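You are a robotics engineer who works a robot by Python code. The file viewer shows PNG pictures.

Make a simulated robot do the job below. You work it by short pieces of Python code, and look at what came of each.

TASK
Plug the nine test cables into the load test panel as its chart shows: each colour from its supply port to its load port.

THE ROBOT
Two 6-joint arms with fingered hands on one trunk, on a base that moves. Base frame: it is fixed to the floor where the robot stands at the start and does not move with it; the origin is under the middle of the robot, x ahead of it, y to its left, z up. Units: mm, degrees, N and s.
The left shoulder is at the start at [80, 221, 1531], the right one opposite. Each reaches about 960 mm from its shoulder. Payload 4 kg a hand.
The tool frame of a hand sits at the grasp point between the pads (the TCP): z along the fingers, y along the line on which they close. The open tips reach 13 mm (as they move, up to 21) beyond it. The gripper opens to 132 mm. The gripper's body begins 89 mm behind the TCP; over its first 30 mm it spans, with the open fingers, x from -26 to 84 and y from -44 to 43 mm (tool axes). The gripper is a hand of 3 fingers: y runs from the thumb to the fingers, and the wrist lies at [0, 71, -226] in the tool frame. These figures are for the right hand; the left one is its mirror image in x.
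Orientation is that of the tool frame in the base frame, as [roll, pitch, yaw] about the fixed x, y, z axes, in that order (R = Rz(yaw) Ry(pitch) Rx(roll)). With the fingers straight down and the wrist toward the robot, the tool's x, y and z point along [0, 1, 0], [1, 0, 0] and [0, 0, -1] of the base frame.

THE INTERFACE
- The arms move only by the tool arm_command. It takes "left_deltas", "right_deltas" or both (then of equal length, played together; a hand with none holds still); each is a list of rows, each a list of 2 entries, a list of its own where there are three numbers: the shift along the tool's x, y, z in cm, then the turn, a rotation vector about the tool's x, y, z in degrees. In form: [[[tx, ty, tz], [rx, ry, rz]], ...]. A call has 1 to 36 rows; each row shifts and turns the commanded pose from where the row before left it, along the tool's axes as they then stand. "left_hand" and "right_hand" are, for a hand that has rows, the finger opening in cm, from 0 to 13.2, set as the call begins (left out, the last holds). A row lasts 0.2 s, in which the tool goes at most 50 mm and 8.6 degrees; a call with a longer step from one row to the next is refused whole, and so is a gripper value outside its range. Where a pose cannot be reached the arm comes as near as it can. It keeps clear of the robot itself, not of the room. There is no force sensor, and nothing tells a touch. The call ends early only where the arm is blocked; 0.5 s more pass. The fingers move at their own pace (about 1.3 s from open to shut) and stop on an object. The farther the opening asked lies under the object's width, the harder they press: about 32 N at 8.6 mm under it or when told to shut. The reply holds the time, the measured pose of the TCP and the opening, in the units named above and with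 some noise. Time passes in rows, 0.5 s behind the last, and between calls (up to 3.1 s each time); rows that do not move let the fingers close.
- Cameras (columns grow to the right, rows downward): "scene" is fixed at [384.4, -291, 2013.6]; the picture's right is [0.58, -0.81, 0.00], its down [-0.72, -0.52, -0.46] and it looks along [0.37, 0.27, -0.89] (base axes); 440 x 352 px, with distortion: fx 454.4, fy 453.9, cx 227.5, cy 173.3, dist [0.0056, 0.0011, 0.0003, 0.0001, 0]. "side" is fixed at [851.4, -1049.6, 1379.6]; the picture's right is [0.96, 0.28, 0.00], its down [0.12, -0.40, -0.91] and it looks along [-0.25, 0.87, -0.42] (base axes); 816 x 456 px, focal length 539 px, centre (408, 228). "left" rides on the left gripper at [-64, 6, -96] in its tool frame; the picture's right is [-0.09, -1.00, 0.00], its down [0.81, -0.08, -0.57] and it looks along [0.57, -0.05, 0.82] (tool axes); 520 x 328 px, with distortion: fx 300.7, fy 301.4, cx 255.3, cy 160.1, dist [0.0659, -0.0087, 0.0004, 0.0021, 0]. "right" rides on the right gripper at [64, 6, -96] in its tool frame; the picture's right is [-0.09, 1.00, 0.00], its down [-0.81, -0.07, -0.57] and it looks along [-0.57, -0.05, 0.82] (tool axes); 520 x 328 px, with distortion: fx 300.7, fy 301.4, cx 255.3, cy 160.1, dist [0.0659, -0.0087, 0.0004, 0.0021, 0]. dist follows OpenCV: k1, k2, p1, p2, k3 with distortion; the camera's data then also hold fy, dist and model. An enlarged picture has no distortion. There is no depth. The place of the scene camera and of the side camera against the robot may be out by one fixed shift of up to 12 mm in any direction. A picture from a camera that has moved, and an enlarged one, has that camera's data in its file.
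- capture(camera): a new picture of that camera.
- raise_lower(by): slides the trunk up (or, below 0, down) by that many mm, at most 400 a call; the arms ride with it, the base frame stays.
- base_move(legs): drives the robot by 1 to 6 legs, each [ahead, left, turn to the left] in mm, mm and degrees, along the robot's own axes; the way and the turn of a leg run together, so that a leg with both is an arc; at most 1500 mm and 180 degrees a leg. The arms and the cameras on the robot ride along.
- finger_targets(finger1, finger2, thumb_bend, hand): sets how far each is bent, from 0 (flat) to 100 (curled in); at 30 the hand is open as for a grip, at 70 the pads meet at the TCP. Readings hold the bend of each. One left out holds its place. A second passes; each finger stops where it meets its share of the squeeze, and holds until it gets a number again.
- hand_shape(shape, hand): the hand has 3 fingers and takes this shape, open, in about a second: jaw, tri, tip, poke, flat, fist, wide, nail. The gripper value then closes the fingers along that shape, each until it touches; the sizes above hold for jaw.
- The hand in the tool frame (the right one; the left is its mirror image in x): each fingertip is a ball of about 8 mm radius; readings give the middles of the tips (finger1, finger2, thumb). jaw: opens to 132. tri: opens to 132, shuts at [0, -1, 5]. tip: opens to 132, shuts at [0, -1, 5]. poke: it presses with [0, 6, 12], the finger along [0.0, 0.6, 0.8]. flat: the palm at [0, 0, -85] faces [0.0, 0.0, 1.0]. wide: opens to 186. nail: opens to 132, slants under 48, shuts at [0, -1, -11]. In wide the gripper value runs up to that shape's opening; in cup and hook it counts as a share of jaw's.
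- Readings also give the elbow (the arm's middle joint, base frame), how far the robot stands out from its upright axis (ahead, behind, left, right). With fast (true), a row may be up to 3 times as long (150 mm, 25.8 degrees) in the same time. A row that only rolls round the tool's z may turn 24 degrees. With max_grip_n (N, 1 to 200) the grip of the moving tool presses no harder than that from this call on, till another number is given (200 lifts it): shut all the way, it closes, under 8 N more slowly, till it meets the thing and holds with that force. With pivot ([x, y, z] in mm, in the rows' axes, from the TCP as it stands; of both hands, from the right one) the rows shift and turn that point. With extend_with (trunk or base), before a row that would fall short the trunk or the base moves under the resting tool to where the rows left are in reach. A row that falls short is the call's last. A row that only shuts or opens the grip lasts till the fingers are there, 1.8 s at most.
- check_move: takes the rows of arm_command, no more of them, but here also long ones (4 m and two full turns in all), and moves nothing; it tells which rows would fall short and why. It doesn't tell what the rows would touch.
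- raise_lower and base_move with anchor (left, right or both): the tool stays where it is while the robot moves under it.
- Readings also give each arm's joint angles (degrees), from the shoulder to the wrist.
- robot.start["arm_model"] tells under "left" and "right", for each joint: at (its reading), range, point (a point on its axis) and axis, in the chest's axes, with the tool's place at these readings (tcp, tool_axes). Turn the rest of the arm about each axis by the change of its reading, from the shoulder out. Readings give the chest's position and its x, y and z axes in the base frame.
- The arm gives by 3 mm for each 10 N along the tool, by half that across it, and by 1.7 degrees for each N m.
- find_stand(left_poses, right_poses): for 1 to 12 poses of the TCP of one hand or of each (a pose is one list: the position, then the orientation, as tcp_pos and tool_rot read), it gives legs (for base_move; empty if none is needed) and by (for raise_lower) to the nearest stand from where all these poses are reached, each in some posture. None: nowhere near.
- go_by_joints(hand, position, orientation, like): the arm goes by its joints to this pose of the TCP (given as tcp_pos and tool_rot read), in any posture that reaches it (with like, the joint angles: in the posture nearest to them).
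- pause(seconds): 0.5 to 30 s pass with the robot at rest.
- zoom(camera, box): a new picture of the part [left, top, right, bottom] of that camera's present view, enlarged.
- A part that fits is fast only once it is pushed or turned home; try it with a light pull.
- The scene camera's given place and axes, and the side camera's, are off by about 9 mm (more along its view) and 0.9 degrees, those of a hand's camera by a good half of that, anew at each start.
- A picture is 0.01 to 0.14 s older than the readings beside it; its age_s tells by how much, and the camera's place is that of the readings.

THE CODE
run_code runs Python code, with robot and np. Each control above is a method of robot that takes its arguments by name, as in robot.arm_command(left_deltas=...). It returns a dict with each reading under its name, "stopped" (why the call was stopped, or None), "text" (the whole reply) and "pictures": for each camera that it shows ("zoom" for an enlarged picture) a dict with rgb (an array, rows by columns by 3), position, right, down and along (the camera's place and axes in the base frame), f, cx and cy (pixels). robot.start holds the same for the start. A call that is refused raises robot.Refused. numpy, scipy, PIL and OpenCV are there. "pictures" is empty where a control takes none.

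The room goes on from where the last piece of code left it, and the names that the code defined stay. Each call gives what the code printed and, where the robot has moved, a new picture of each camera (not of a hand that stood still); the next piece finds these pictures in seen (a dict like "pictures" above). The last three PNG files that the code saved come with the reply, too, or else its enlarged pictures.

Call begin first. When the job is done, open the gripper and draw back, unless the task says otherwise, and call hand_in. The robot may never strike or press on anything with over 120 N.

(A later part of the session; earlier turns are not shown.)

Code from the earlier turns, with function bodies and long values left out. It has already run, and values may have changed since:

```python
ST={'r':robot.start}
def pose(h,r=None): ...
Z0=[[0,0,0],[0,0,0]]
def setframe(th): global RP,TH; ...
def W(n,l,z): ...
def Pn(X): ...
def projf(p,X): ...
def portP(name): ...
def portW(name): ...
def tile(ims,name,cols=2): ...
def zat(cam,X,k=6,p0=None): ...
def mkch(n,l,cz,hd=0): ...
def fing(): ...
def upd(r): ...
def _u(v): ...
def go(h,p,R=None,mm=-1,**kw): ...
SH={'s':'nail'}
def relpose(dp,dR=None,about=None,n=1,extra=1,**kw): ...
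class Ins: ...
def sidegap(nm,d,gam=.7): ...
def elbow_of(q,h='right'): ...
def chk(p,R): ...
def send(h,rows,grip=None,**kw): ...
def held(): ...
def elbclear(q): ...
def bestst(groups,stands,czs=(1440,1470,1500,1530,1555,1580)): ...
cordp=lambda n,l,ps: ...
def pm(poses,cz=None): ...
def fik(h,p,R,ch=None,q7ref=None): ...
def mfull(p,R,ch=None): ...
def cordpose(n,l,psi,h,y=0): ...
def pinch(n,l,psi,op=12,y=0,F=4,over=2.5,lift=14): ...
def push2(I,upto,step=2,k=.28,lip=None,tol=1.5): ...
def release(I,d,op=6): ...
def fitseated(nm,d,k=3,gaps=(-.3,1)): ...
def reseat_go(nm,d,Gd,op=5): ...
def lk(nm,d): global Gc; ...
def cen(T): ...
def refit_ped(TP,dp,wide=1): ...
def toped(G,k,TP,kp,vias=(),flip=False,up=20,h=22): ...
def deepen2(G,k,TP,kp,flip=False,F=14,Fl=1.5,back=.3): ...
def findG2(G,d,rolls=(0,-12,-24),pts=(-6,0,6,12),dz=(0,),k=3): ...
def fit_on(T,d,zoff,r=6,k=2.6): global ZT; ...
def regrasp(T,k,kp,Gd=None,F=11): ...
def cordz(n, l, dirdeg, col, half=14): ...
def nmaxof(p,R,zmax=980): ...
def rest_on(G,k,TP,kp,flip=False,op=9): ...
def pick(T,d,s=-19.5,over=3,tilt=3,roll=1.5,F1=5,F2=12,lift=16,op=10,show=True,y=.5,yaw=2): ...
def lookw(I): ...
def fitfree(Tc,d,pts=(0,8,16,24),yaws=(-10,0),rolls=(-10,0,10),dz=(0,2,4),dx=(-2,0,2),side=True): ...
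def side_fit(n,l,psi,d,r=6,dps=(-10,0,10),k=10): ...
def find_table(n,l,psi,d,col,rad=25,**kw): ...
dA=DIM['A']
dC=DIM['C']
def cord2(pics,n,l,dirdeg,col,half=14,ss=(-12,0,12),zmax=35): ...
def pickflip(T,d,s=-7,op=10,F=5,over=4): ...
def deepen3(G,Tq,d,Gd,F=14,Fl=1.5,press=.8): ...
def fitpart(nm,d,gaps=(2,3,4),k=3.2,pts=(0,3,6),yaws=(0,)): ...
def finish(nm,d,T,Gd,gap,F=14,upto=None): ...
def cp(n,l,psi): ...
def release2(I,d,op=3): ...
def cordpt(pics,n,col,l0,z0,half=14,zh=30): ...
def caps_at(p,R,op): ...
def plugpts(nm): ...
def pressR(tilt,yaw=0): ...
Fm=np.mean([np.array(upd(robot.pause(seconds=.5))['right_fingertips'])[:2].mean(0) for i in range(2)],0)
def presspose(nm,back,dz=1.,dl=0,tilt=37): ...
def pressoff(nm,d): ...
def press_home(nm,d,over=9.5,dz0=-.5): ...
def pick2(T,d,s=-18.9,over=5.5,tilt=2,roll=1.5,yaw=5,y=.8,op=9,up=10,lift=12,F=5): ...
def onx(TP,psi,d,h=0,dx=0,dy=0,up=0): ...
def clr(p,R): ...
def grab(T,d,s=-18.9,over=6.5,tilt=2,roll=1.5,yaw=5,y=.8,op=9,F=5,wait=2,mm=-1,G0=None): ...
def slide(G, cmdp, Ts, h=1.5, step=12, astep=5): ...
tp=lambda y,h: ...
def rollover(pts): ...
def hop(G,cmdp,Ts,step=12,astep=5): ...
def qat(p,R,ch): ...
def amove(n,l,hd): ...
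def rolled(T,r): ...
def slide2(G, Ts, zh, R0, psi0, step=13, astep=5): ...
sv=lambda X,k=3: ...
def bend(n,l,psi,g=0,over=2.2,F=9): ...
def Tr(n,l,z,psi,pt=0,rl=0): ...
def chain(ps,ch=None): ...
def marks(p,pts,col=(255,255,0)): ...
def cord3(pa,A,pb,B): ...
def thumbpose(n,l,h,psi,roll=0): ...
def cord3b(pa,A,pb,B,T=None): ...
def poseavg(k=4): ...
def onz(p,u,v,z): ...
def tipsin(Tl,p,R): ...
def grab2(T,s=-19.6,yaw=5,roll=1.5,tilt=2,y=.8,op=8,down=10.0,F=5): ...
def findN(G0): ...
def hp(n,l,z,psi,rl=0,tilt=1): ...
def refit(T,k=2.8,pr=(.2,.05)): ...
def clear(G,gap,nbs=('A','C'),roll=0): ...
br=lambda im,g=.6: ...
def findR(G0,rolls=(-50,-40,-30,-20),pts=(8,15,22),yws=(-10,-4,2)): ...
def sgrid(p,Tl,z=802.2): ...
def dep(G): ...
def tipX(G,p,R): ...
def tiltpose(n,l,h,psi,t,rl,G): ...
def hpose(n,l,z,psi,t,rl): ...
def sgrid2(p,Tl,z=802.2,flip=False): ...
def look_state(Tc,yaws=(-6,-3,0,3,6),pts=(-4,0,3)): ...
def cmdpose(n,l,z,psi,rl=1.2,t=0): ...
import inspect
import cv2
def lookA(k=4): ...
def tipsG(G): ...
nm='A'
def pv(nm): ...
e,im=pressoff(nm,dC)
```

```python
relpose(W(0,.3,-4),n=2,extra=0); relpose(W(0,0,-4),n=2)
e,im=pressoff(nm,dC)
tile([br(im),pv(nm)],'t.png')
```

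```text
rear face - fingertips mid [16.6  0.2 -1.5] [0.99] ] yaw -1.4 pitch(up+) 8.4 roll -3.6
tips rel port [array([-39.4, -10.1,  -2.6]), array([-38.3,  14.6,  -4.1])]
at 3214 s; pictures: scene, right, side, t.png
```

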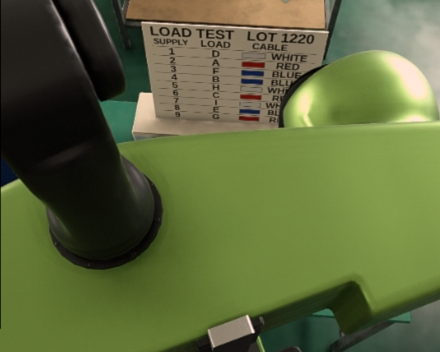

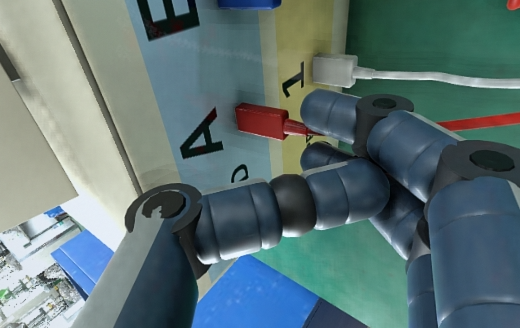

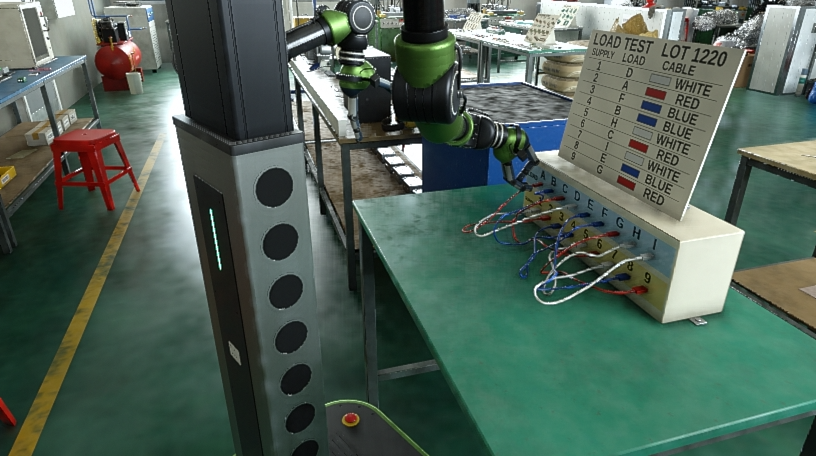

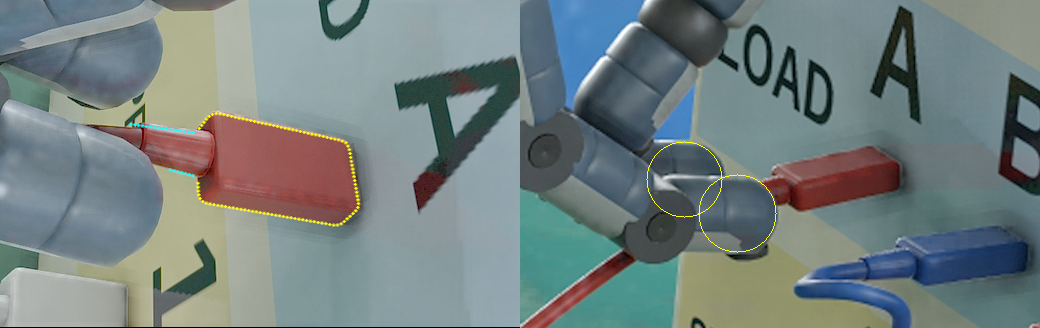

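```python
relpose(W(0,-1.3,.3),n=1,extra=0); relpose(W(8.5,0,.3),n=4)
e,im=pressoff(nm,dC); a=pv(nm)
for i in range(3): relpose(W(2,0,.2),n=1,extra=0)
send('right',[Z0]*2)
e,im2=pressoff(nm,dC); b=pv(nm); g,_=sidegap(nm,dC); print(fing())
tile([br(im),a,br(im2),b],'t.png')
```

```text
rear face - fingertips mid [ 8.   2.2 -0.5] [0.97] ] yaw -0.5 pitch(up+) 6.9 roll -4.8
tips rel port [array([-30.2, -14.5,  -3.5]), array([-29.1,  10.2,  -5. ])]
rear face - fingertips mid [ 4.8  1.6 -1.4] [0.99] 1] yaw 0.3 pitch(up+) 5.6 roll -3.0
tips rel port [array([-26.8, -11.8,  -2.7]), array([-25.9,  13. ,  -1.2])]
A side gap -0.19 dz -0.29 6] yaw 0.4 pitch(up+) 3.5 roll -0.0 [1.0]
w 19.1 tips [[12.1, 21.6, 5.9], [-12.7, 20.0, 5.2], [0.2, 27.8, -25.9]]
at 3218 s; pictures: scene, right, side, t.png
```

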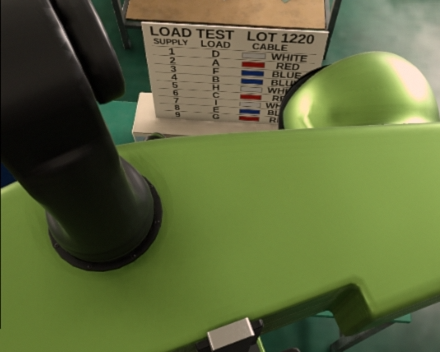

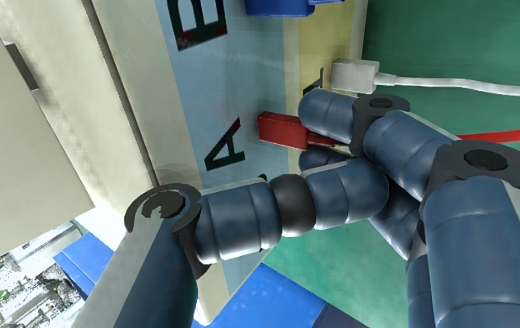

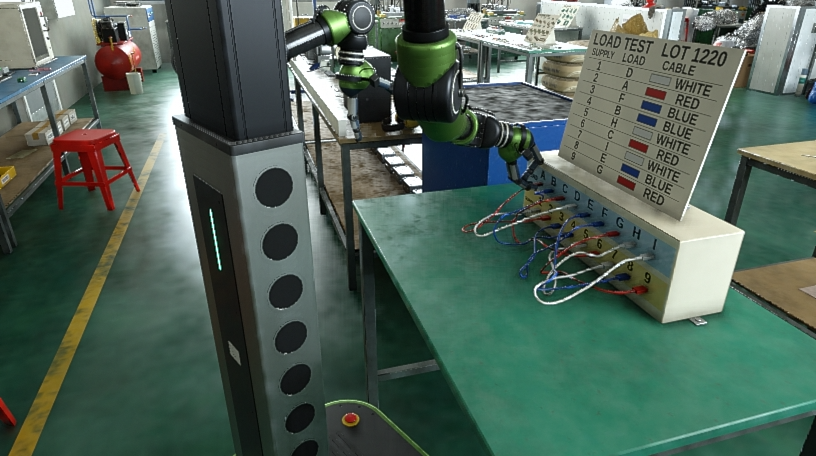

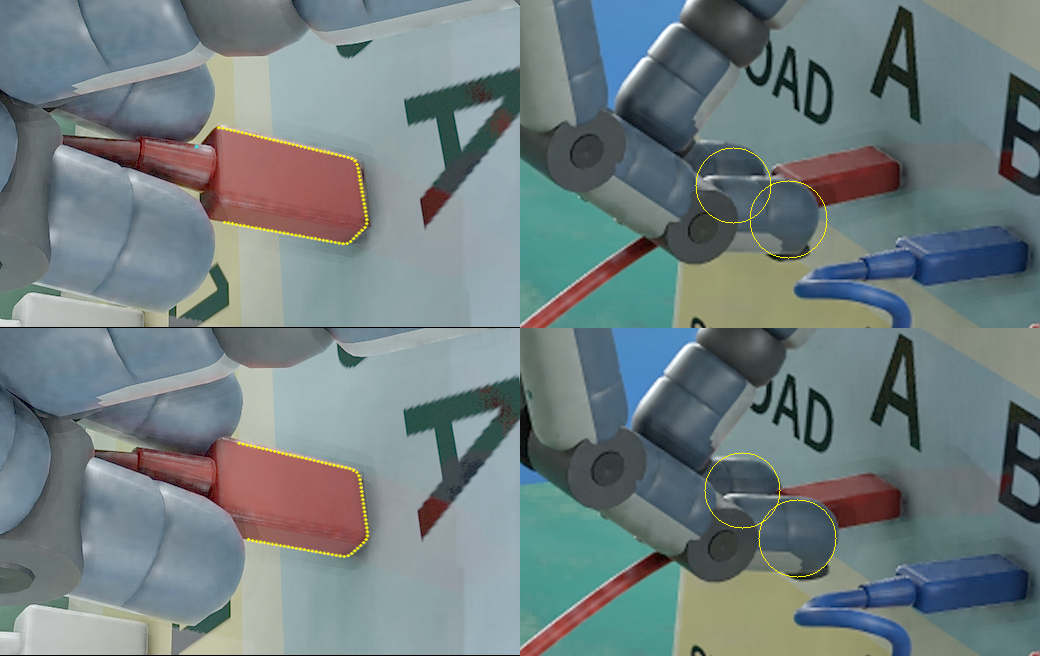

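```python
relpose(W(1.5,0,.5),n=1,extra=0); relpose(W(1.5,0,.5),n=1,extra=2)
b=pv(nm); g,_=sidegap(nm,dC); print(fing())
relpose(W(-6,0,0),n=4,extra=1); g,_=sidegap(nm,dC); c=pv(nm)
relpose(W(-8,0,0),n=3,extra=1); g,im=sidegap(nm,dC)
tile([b,c,br(im)],'t.png')
```

```text
tips rel port [array([-23.2, -11.3,  -2.1]), array([-23.8,  14. ,  -2.4])]
A side gap -0.40 dz -0.19 1] yaw -0.5 pitch(up+) 2.0 roll 0.5 [0.97]
w 19.9 tips [[12.2, 21.4, 6.6], [-13.1, 22.1, 6.3], [0.2, 27.8, -25.9]]
A side gap -0.45 dz -0.03 ] yaw -1.0 pitch(up+) -0.1 roll 1.1 [1.0]
tips rel port [array([-26.5, -11.1,  -0.3]), array([-26.2,  12. ,   0.3])]
A side gap -0.64 dz -0.13 27] yaw 0.4 pitch(up+) 0.1 roll 1.1 [1.0]
at 3223 s; pictures: scene, right, side, t.png
```

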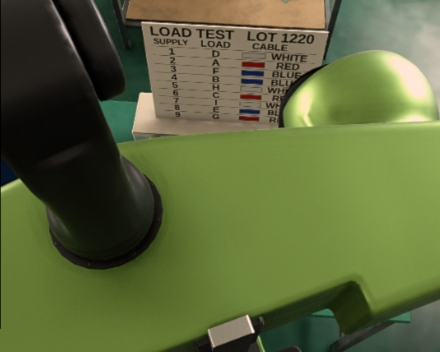

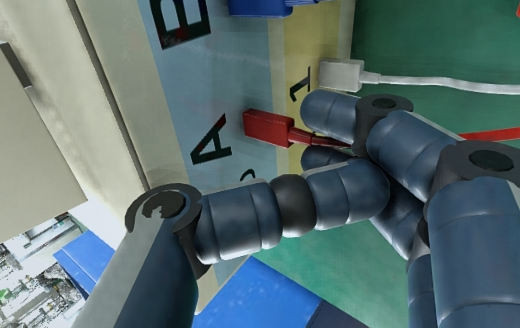

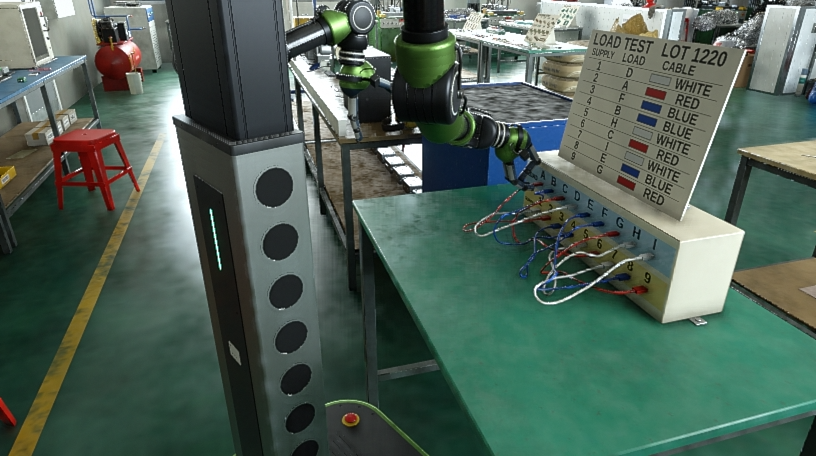

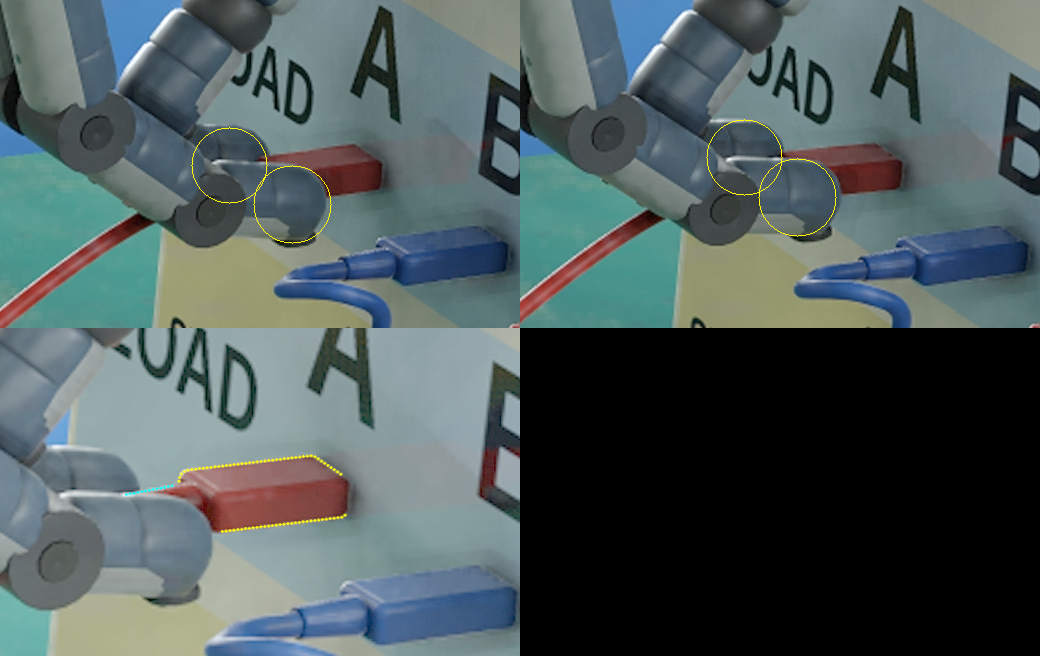

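```python
def away():
    relpose(W(-3,0,12),n=3,extra=0); relpose(W(-10,0,25),n=3,extra=0); relpose(W(-30,0,25),n=3)
def straddle(nm,d=dC):
    go('right',*presspose(nm,45,65),step=20); go('right',*presspose(nm,22,40),step=15); go('right',*presspose(nm,7,16),step=8); go('right',*presspose(nm,6,6),step=5); send('right',[Z0])
    e,im=pressoff(nm,d); a=pv(nm)
    return e,[br(im),a]
away(); g,_=sidegap('A',dC)
e,ims=straddle('F')
tile(ims,'t.png')
```

```text
A side gap -0.96 dz -0.10 5] yaw -0.5 pitch(up+) 0.7 roll 1.1 [1.0]
rear face - fingertips mid [15.5  2.8 -9.9] [0.94] ] yaw -3.8 pitch(up+) 2.7 roll -3.5
tips rel port [array([-37.3, -12. ,   9.2]), array([-38. ,  12.3,   8.4])]
at 3233 s; pictures: scene, right, side, t.png
```

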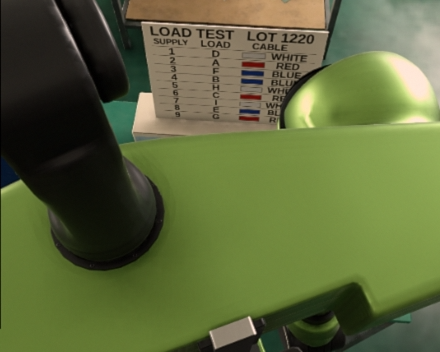

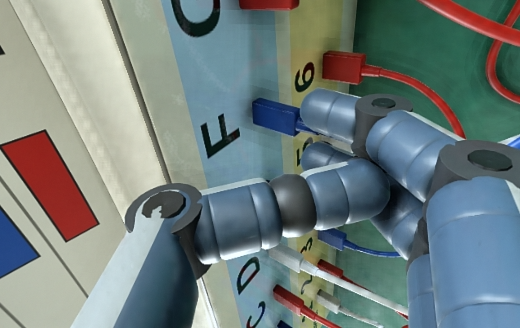

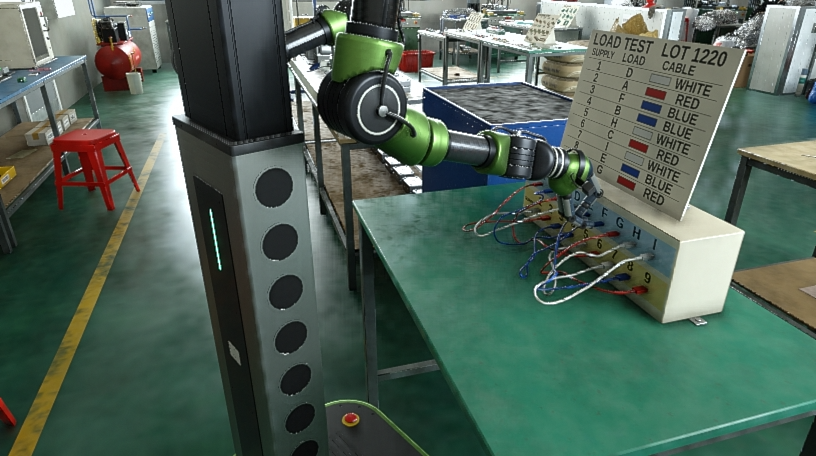

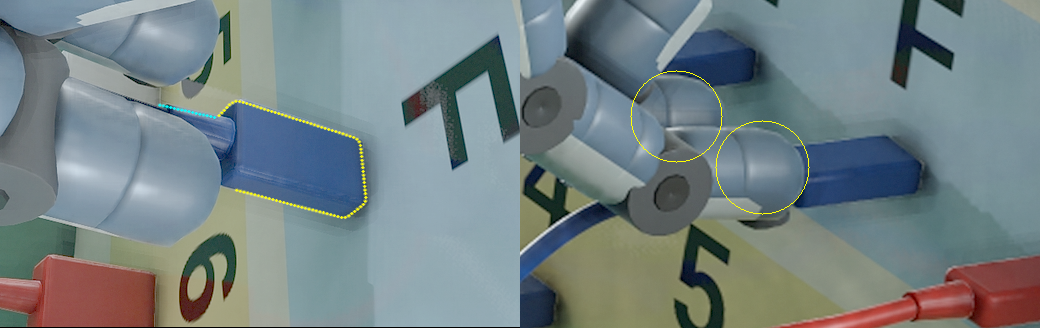

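```python
def pressit(nm,e,d=dC,fwd=9.):
    relpose(W(0,e[1]-1.1,-2),n=1,extra=0); relpose(W(0,0,e[2]+1.8+2),n=3)
    e,im=pressoff(nm,d); a=pv(nm)
    if abs(e[1]-1.2)>2.2 or abs(e[2]+1.6)>2.5: print('ODD'); return [br(im),a]
    relpose(W(e[0]-8,.6*(e[1]-1.2),.6*(e[2]+1.6)),n=4,extra=0)
    for i in range(4): relpose(W(fwd/4,0,0),n=1,extra=0)
    send('right',[Z0]*2)
    e,im2=pressoff(nm,d); b=pv(nm); sidegap(nm,d); print(fing())
    relpose(W(-6,0,0),n=4,extra=0); relpose(W(-8,0,0),n=3,extra=1); g,im3=sidegap(nm,d)
    return [br(im),a,br(im2),b]
ims=pressit('F',e); tile(ims,'t.png')
```

```text
rear face - fingertips mid [15.7  1.6 -2.5] [1.0] ] yaw -4.3 pitch(up+) 3.0 roll -0.4
tips rel port [array([-39. , -10.9,   1.2]), array([-39.7,  13.4,   0.4])]
rear face - fingertips mid [ 3.3  1.4 -1.5] [0.98] ] yaw -2.8 pitch(up+) 4.5 roll -1.2
tips rel port [array([-26.4, -10. ,  -0.8]), array([-26.2,  14.1,  -2.3])]
F side gap -1.15 dz -0.23 3] yaw 0.3 pitch(up+) 2.2 roll -0.4 [0.74]
w 18.9 tips [[12.1, 21.5, 4.4], [-12.0, 22.4, 5.8], [0.2, 27.8, -25.9]]
F side gap -0.38 dz -0.05 3] yaw -0.9 pitch(up+) 0.2 roll 0.5 [0.98]
at 3243 s; pictures: scene, right, side, t.png
```

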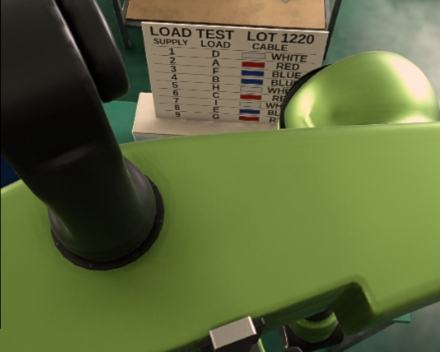

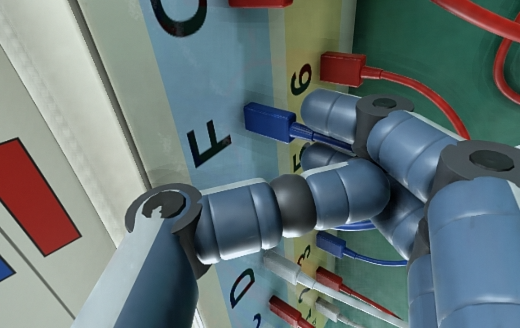

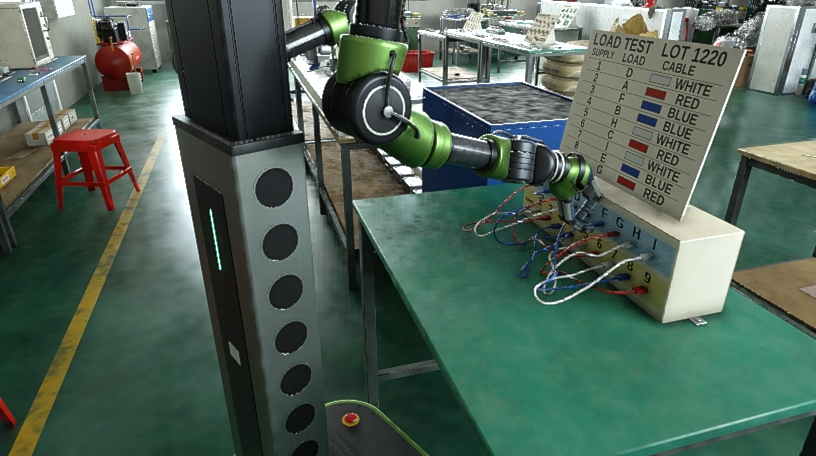

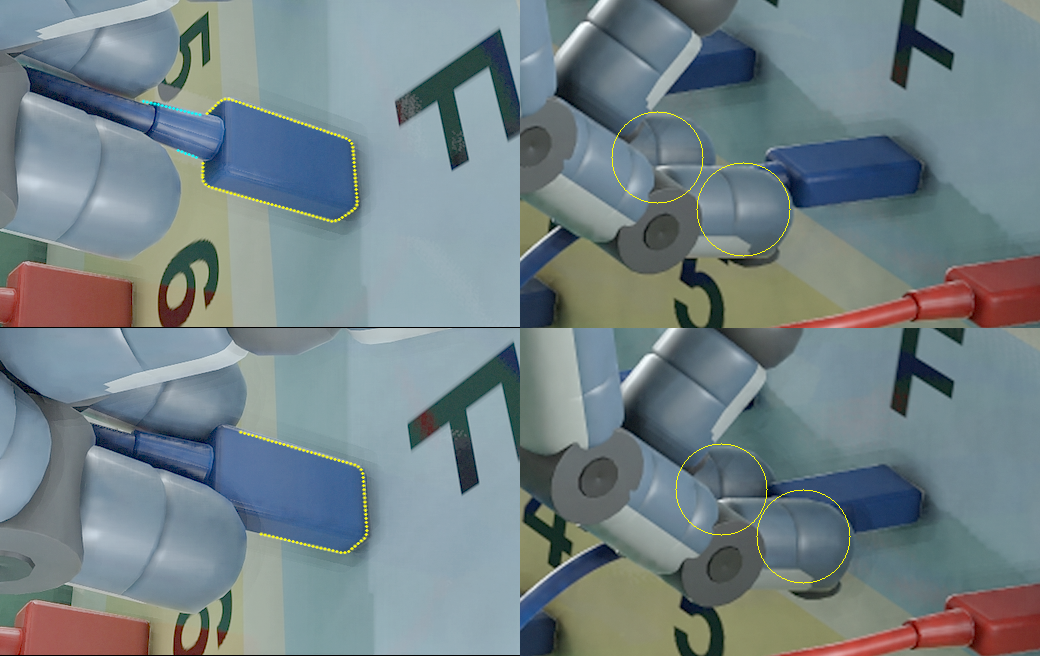

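```python
away()
e,ims=straddle('D')
for i in range(2): g,im=sidegap('F',dC)
tile(ims+[br(im)],'t.png')
```

```text
rear face - fingertips mid [14.4  1.8 -5.5] [0.95] 7] yaw -0.8 pitch(up+) 0.4 roll 1.8
tips rel port [array([-37.5, -13.6,   5.5]), array([-38.4,  10.8,   5.7])]
F side gap -0.44 dz -0.08 9] yaw -1.3 pitch(up+) 0.3 roll 0.5 [0.95]
F side gap -0.42 dz -0.06 3] yaw -1.3 pitch(up+) 0.3 roll 0.5 [0.95]
at 3251 s; pictures: scene, right, side, t.png
```

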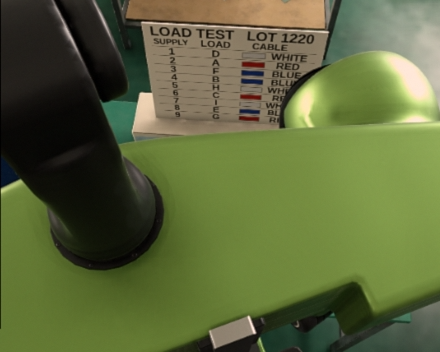

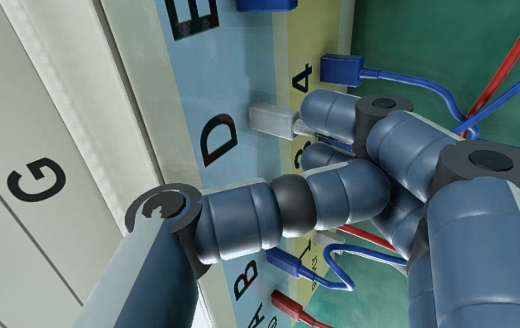

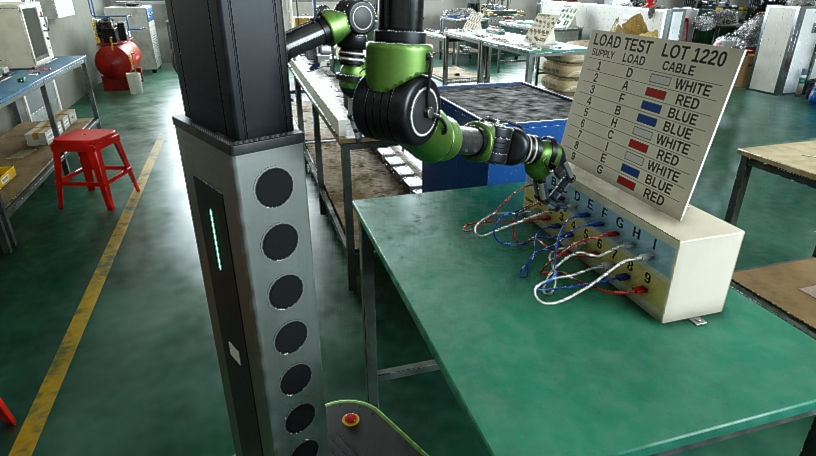

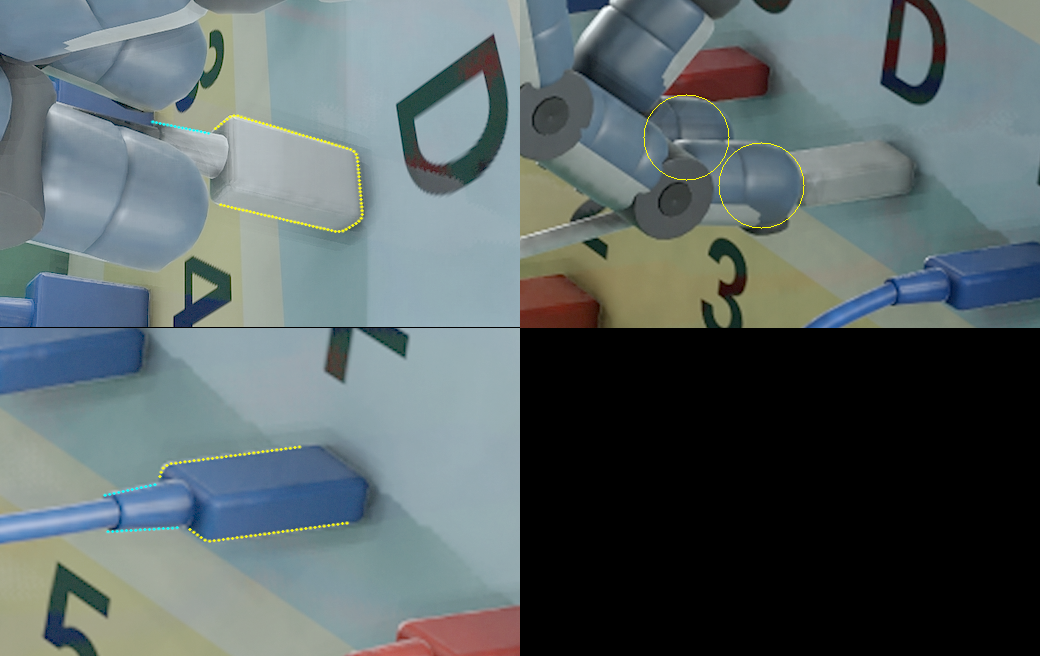

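```python
ims=pressit('D',e,fwd=9.5); away()
e,ims2=straddle('F')
for i in range(2): g,im=sidegap('D',dC)
tile(ims+[br(im)],'t.png')
```

```text
rear face - fingertips mid [13.5  1.3 -0.4] [0.99] ] yaw -1.0 pitch(up+) 1.1 roll -0.0
tips rel port [array([-37.8, -10.8,   1.6]), array([-38.6,  13.6,   1.8])]
rear face - fingertips mid [ 4.9  1.  -2.2] [1.0] 8] yaw -0.4 pitch(up+) 2.1 roll 2.1
tips rel port [array([-28.9, -12.4,   2.5]), array([-29.6,  11.4,   3.3])]
D side gap -0.38 dz -0.31 8] yaw -0.1 pitch(up+) 2.9 roll 2.3 [0.85]
w 18.9 tips [[11.6, 21.8, 5.1], [-12.2, 21.8, 4.1], [0.2, 27.8, -25.9]]
D side gap -0.39 dz -0.17 8] yaw -0.3 pitch(up+) 1.9 roll 3.7 [0.96]
rear face - fingertips mid [16.2  3.2 -9.7] [0.99] ] yaw -3.0 pitch(up+) 3.1 roll -1.8
tips rel port [array([-38.3, -12. ,   7.3]), array([-37.3,  11.5,   8. ])]
D side gap 3.00 dz 0.00 . ] yaw 0.0 pitch(up+) 2.0 roll 0.0 [0.0]
D side gap 3.00 dz 0.00 . ] yaw 0.0 pitch(up+) 2.0 roll 0.0 [0.0]
at 3270 s; pictures: scene, right, side, t.png
```

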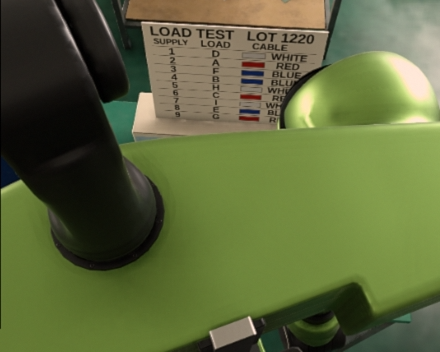

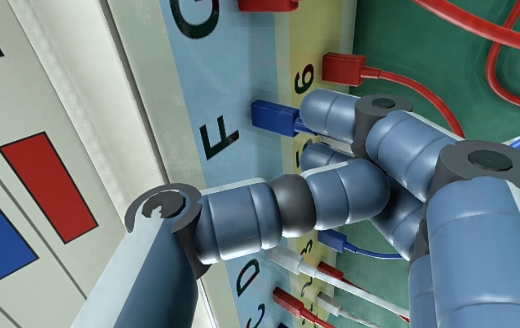

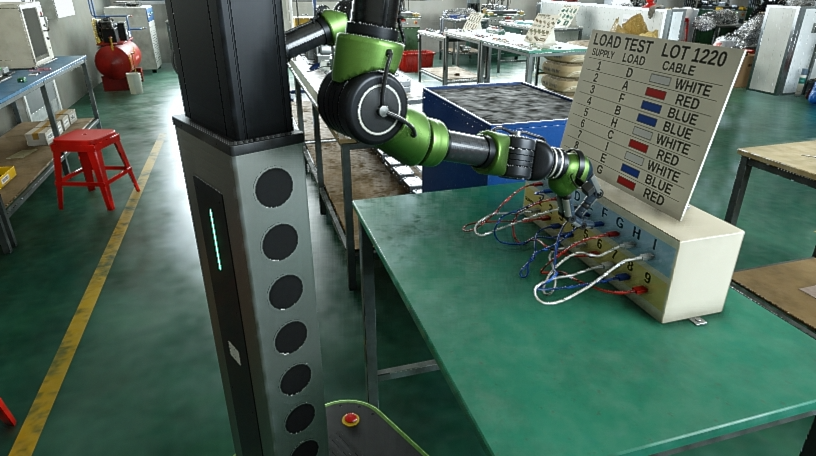

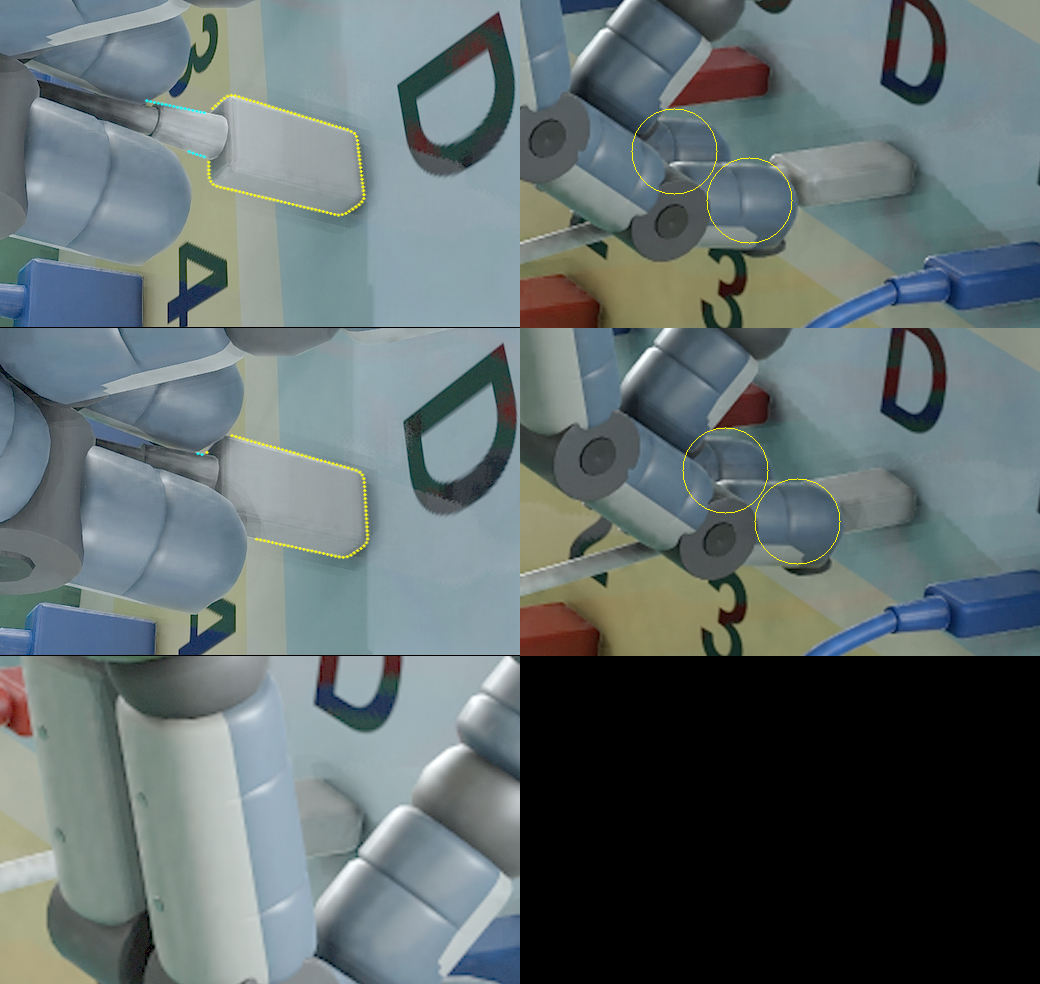

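```python
ims=pressit('F',e,fwd=10.5); away()
go('right',*presspose('B',70,80),step=20); send('right',[Z0])
ims=[]
for nm in 'BCDEFGHI':
    g,im=sidegap(nm,dC); ims.append(cv2.resize(br(im),(346,218)))
tile(ims,'t.png',cols=3)
```

```text
rear face - fingertips mid [16.1  0.7 -1.4] [1.0] ] yaw -2.7 pitch(up+) 2.5 roll -1.3
tips rel port [array([-38.1,  -9.7,   0.1]), array([-37. ,  13.8,   0.8])]
rear face - fingertips mid [1.3 0.2 0.1] [0.95] ] yaw -1.9 pitch(up+) 5.2 roll -5.8
tips rel port [array([-23.5, -10.3,  -1.8]), array([-22.7,  14.1,  -1.5])]
F side gap 3.48 dz -0.26 2] yaw 0.4 pitch(up+) 1.1 roll -1.1 [0.64]
w 18.1 tips [[11.7, 20.9, 5.7], [-12.7, 20.1, 5.8], [0.2, 27.8, -25.9]]
F side gap -0.79 dz 0.03 ] yaw -0.8 pitch(up+) 0.3 roll -1.7 [0.96]
B side gap -0.55 dz -0.00 ] yaw -0.3 pitch(up+) 1.5 roll -0.7 [0.96]
C side gap -0.93 dz -0.12 4] yaw -0.5 pitch(up+) 0.6 roll 0.0 [1.0]
D side gap -0.45 dz -0.22 09] yaw 0.1 pitch(up+) 1.3 roll 3.7 [0.9]
E side gap -0.92 dz -0.19 ] yaw -0.2 pitch(up+) 1.5 roll -1.2 [0.98]
F side gap -0.42 dz -0.02  yaw -0.0 pitch(up+) -0.2 roll -1.2 [0.96]
G side gap -0.79 dz 0.04 3] yaw -0.8 pitch(up+) 0.6 roll 0.2 [1.0]
H side gap -0.12 dz 0.08 1] yaw -1.2 pitch(up+) 1.1 roll 1.8 [0.92]
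I side gap 0.05 dz -0.01 7] yaw -0.3 pitch(up+) 0.9 roll 1.8 [0.95]
at 3285 s; pictures: scene, right, side, t.png
```

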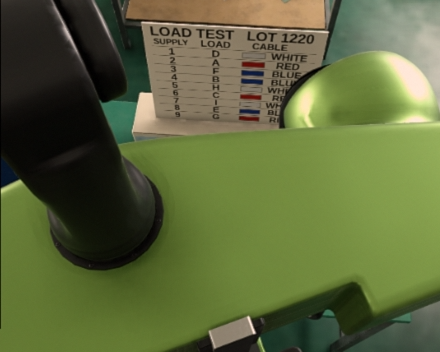

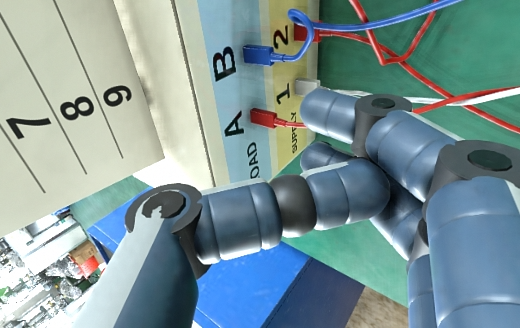

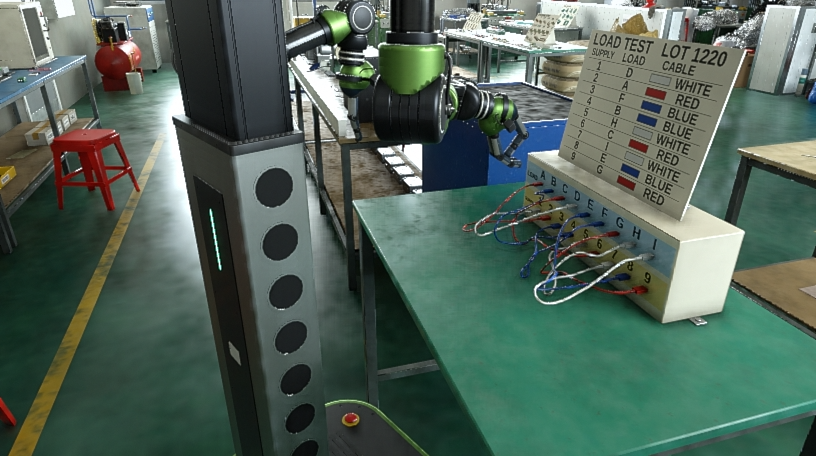

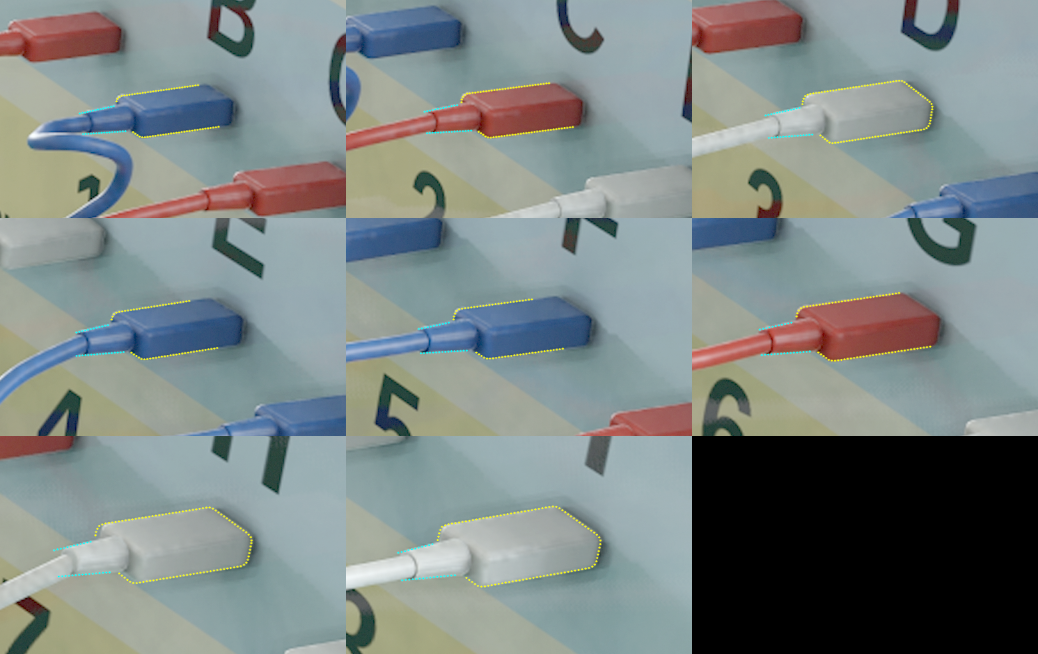

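```python
import io,contextlib
res={}
for nm in '123456789HI':
    d=dA if nm.isdigit() else dC; v=[]
    for i in range(4):
        with contextlib.redirect_stdout(io.StringIO()): g,im=sidegap(nm,d)
        v.append(round(g,2))
    res[nm]=(v,im); print(nm,v)
def avgz(cam,X,k,n=5):
    return np.mean([zat(cam,X,k)['rgb'].astype(float) for i in range(n)],0).astype(np.uint8)
ims=[cv2.resize(br(avgz('side',portW(nm)+W(-12,0,0),18,3)[64:392,148:668]),(346,218)) for nm in '123456789']
tile(ims,'t.png',cols=3)
tile([cv2.resize(br(res[nm][1]),(346,218)) for nm in '123456789'],'u.png',cols=3)
```

```text
1 [np.float64(-0.41), np.float64(-0.39), np.float64(-0.4), np.float64(-0.39)]
2 [np.float64(-0.61), np.float64(-0.61), np.float64(-0.61), np.float64(-0.61)]
3 [np.float64(-0.79), np.float64(-0.79), np.float64(-0.79), np.float64(-0.79)]
4 [np.float64(-0.47), np.float64(-0.62), np.float64(-0.65), np.float64(-0.51)]
5 [np.float64(-0.41), np.float64(-0.41), np.float64(-0.4), np.float64(-0.41)]
6 [np.float64(-0.29), np.float64(-0.29), np.float64(-0.28), np.float64(-0.29)]
7 [np.float64(-0.35), np.float64(-0.36), np.float64(-0.35), np.float64(-0.36)]
8 [np.float64(0.09), np.float64(0.07), np.float64(0.09), np.float64(0.06)]
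9 [np.float64(-0.26), np.float64(-0.26), np.float64(-0.26), np.float64(-0.27)]
H [np.float64(-0.11), np.float64(-0.11), np.float64(-0.12), np.float64(-0.11)]
I [np.float64(-0.0), np.float64(0.04), np.float64(0.05), np.float64(0.04)]
at 3285 s; pictures: t.png, u.png
```

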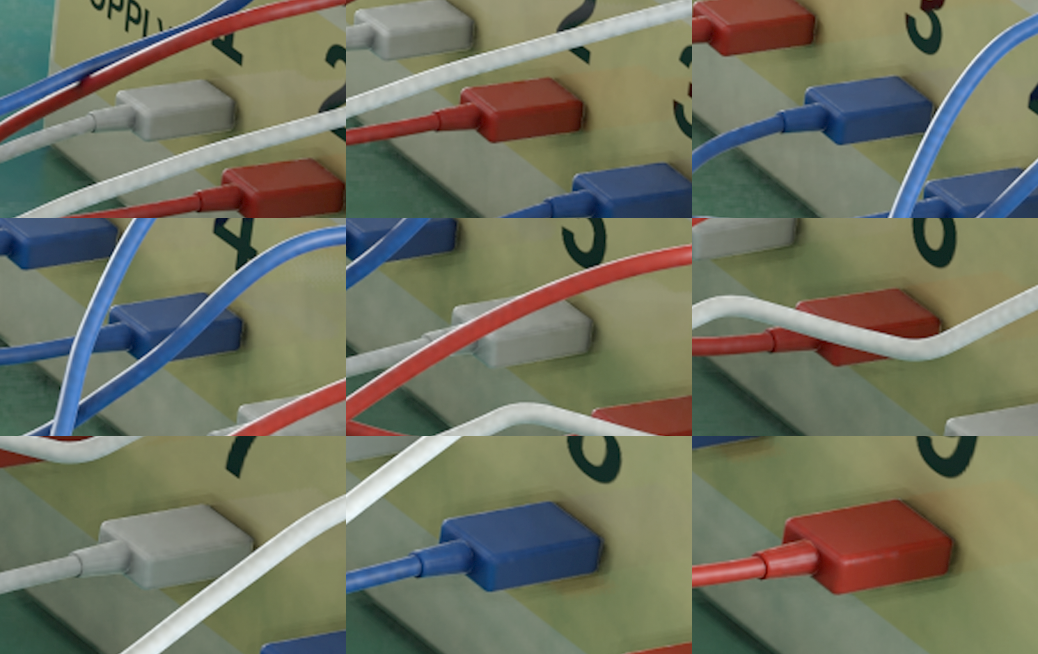

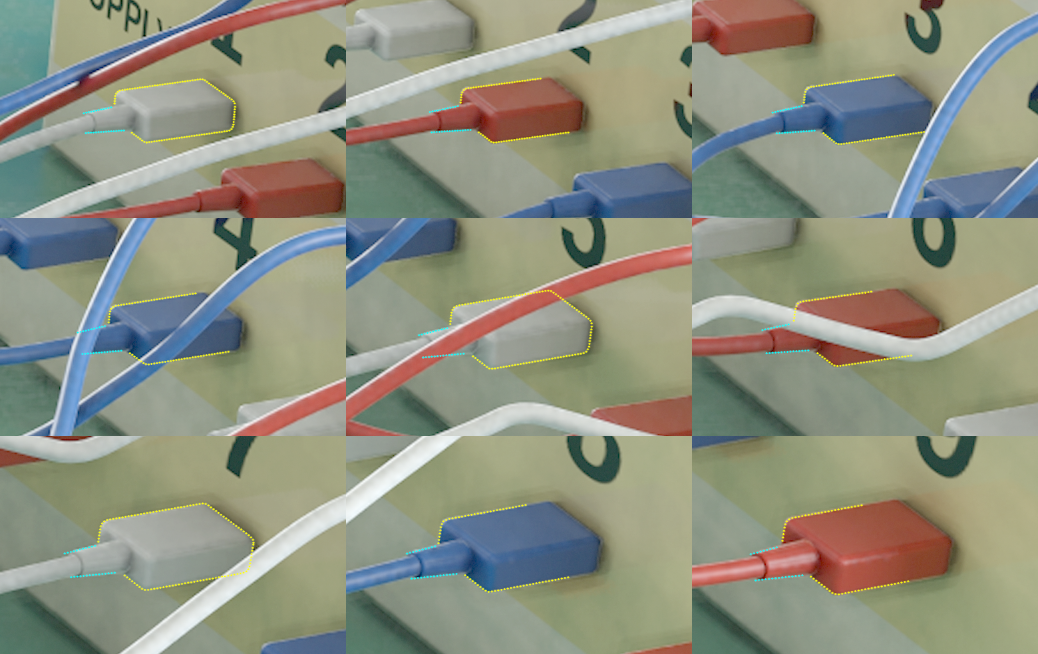

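```python
from scipy.ndimage import map_coordinates,gaussian_filter1d
def frontedge(nm):
    d=dA if nm.isdigit() else dC; X0=portW(nm)+W(0,-d['W']/2+d['r'],0)
    p=zat('side',X0,18); im=np.mean([p['rgb'].astype(float)]+[zat('side',X0,18)['rgb'].astype(float) for i in range(2)],0)
    ss=np.arange(-4,3,.05); out=[]
    v=_u(X0-p['position']); 
    # silhouette of the rounded edge: centre of the arc plus r across the view
    t=_u(RP[:,0]-(RP[:,0]@v)*v)
    for z in (-1,0,1):
        P=np.array([X0+W(-d['r']+s,0,z)+d['r']*t for s in ss]); uv=projf(p,P)
        c=np.stack([map_coordinates(im[...,k],[uv[:,1],uv[:,0]],order=1) for k in range(3)],1)
        g=np.linalg.norm(gaussian_filter1d(c,5,axis=0,order=1),axis=1); out.append(ss[np.argmax(g)])
    return np.round(-np.array(out),2)
for nm in '123456789ABCDEFGHI': print(nm,frontedge(nm))
```

```text
1 [-2.45 -2.15 -1.65]
2 [-2.5 -2.5 -1.9]
3 [-1.  -1.4 -1.9]
4 [-2.5  -2.45 -2.05]
5 [ 0.35 -2.3  -1.85]
6 [ 1.45 -0.75 -2.6 ]
7 [ 0.25 -1.2  -2.55]
8 [-2.15 -2.05 -1.55]
9 [-2.05 -2.45 -1.85]
A [-1.75 -1.9  -1.7 ]
B [-1.65 -2.45 -1.8 ]
C [-2.3  -2.45 -1.9 ]
D [ 0.3 -2.5 -1.8]
E [-2.1 -2.1 -1.9]
F [-2.1  -2.25 -1.8 ]
G [-2.   -1.95 -1.65]
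H [ 0.2  -1.85 -1.65]
I [ 0.05 -0.1  -1.2 ]
at 3285 s; pictures: 7080_zoom.png, 7081_zoom.png, 7082_zoom.png
```

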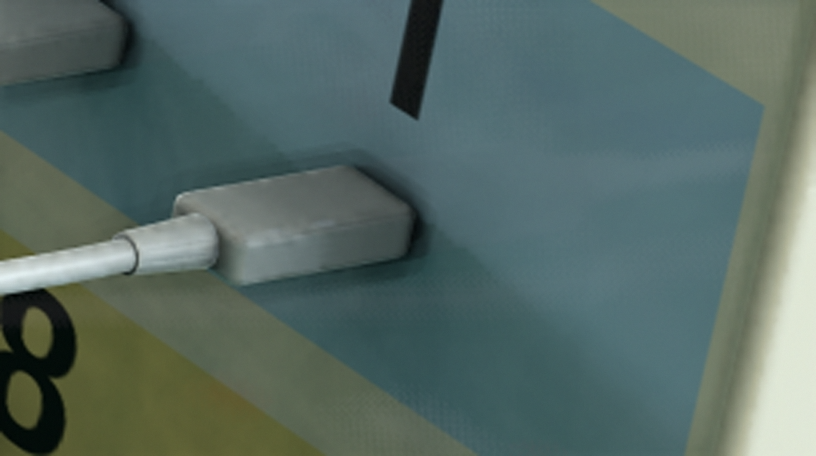

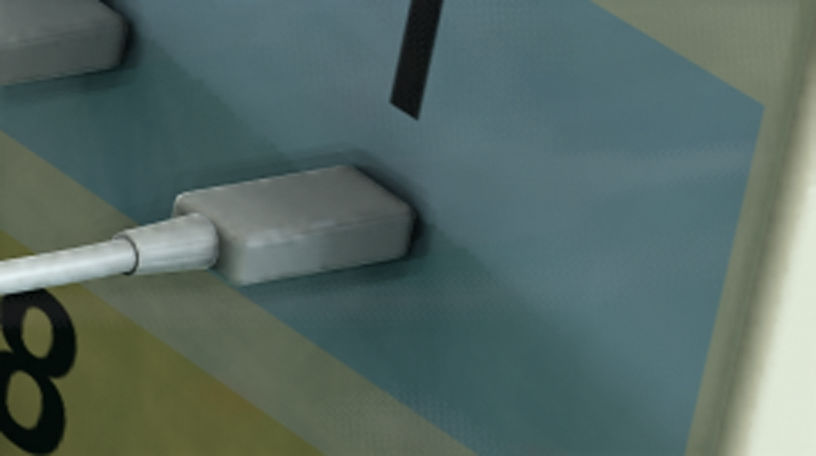

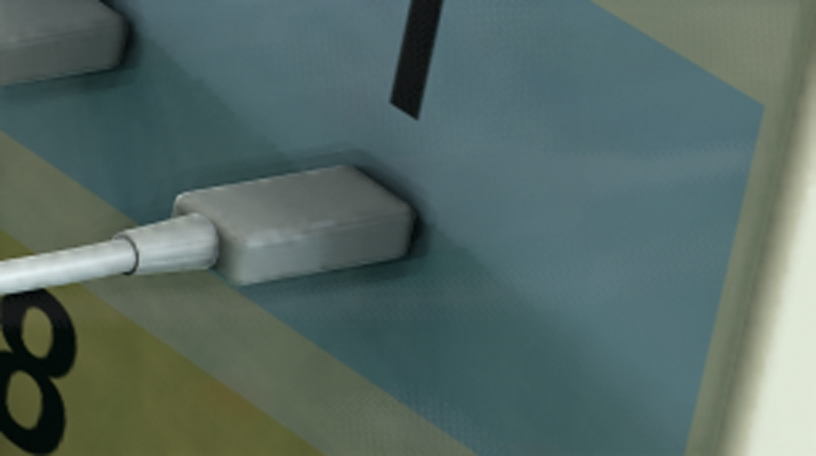

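```python
def marg(ch,nm):
    out=[]
    for p,R in [presspose(nm,60,70),presspose(nm,22,40),presspose(nm,-3,0)]:
        out.append(qat(p,R,ch))
    return out
print(marg(None,'D'))
for st in [(247.7,-380.8,0),(245,-430,10),(245,-430,0),(245,-430,-8),(245,-480,5),(245,-480,-3)]:
    ch=mkch(st[0],st[1],1578,st[2]); print(st,[marg(ch,nm) for nm in 'HI'])
```

```text
[(array([-23., -22.,   0., 105., -78., -46., -94.]), 31), (array([-17., -17.,   0.,  96., -82., -40., -90.]), 25), (array([-14., -12.,   0.,  85., -90., -36., -80.]), 21)]
(247.7, -380.8, 0) [[(array([  -4.,  -20.,    0.,  104.,  -30.,   -8., -149.]), -7), (array([  -4.,  -14.,    0.,   94.,  -46.,   -5., -133.]), -10), (array([  -3.,   -8.,    0.,   82., -133.,   -5.,  -46.]), -10)], [(array([  8., -20.,   0., 104.,  46., -10., 133.]), -5), (array([  7., -13.,   0.,  94.,  62.,  -7., 117.]), -8), (array([  6.,  -8.,   0.,  81., 117.,  -7.,  61.]), -8)]]
(245, -430, 10) [[(array([  -4.,  -25.,    0.,  107.,  -66.,  -15., -112.]), 0), (array([  -2.,  -18.,    0.,   97.,  -76.,  -12., -101.]), -3), (array([  -1.,  -12.,    0.,   86., -107.,  -11.,  -70.]), -4)], [(array([  10.,  -25.,    0.,  108.,   -1.,   -5., -179.]), -10), (array([  10.,  -19.,    0.,   98.,   -2.,   -2., -178.]), -13), (array([  10.,  -13.,    0.,   86., -179.,   -4.,   -1.]), -15)]]
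(245, -430, 0) [[(array([ -15.,  -19.,    0.,  103.,  -62.,  -17., -115.]), 2), (array([ -13.,  -12.,    0.,   93.,  -73.,  -14., -104.]), -1), (array([ -12.,   -6.,    0.,   80., -103.,  -12.,  -74.]), -3)], [(array([  -4.,  -20.,    0.,  104.,  -28.,   -8., -151.]), -7), (array([  -3.,  -13.,    0.,   93.,  -44.,   -5., -135.]), -10), (array([  -3.,   -7.,    0.,   81., -135.,   -4.,  -44.]), -11)]]
(245, -430, -8) [[(array([ -23.,  -14.,    0.,   99.,  -60.,  -17., -118.]), 2), (array([ -22.,   -7.,    0.,   88.,  -72.,  -14., -105.]), -1), (array([ -21.,   -1.,    0.,   75., -103.,  -13.,  -73.]), -2)], [(array([ -13.,  -15.,    0.,  100.,  -32.,  -10., -147.]), -5), (array([ -13.,   -8.,    0.,   89.,  -49.,   -6., -130.]), -9), (array([ -12.,   -3.,    0.,   76., -127.,   -5.,  -52.]), -10)]]
(245, -480, 5) [[(array([ -21.,  -19.,    0.,  103.,  -72.,  -27., -104.]), 12), (array([-18., -13.,   0.,  93., -79., -22., -97.]), 7), (array([-16.,  -7.,   0.,  81., -96., -20., -79.]), 5)], [(array([ -10.,  -22.,    0.,  105.,  -64.,  -16., -113.]), 1), (array([  -8.,  -15.,    0.,   95.,  -75.,  -13., -103.]), -2), (array([  -7.,   -9.,    0.,   83., -104.,  -12.,  -73.]), -3)]]
(245, -480, -3) [[(array([ -28.,  -14.,    0.,   99.,  -70.,  -26., -106.]), 11), (array([-25.,  -8.,   0.,  89., -78., -22., -98.]), 7), (array([-24.,  -2.,   0.,  76., -96., -20., -78.]), 5)], [(array([ -19.,  -17.,    0.,  102.,  -61.,  -17., -116.]), 2), (array([ -17.,  -10.,    0.,   91.,  -73.,  -14., -104.]), -1), (array([ -16.,   -5.,    0.,   78., -103.,  -13.,  -74.]), -2)]]
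at 3285 s; pictures: none, as the robot has not moved
```

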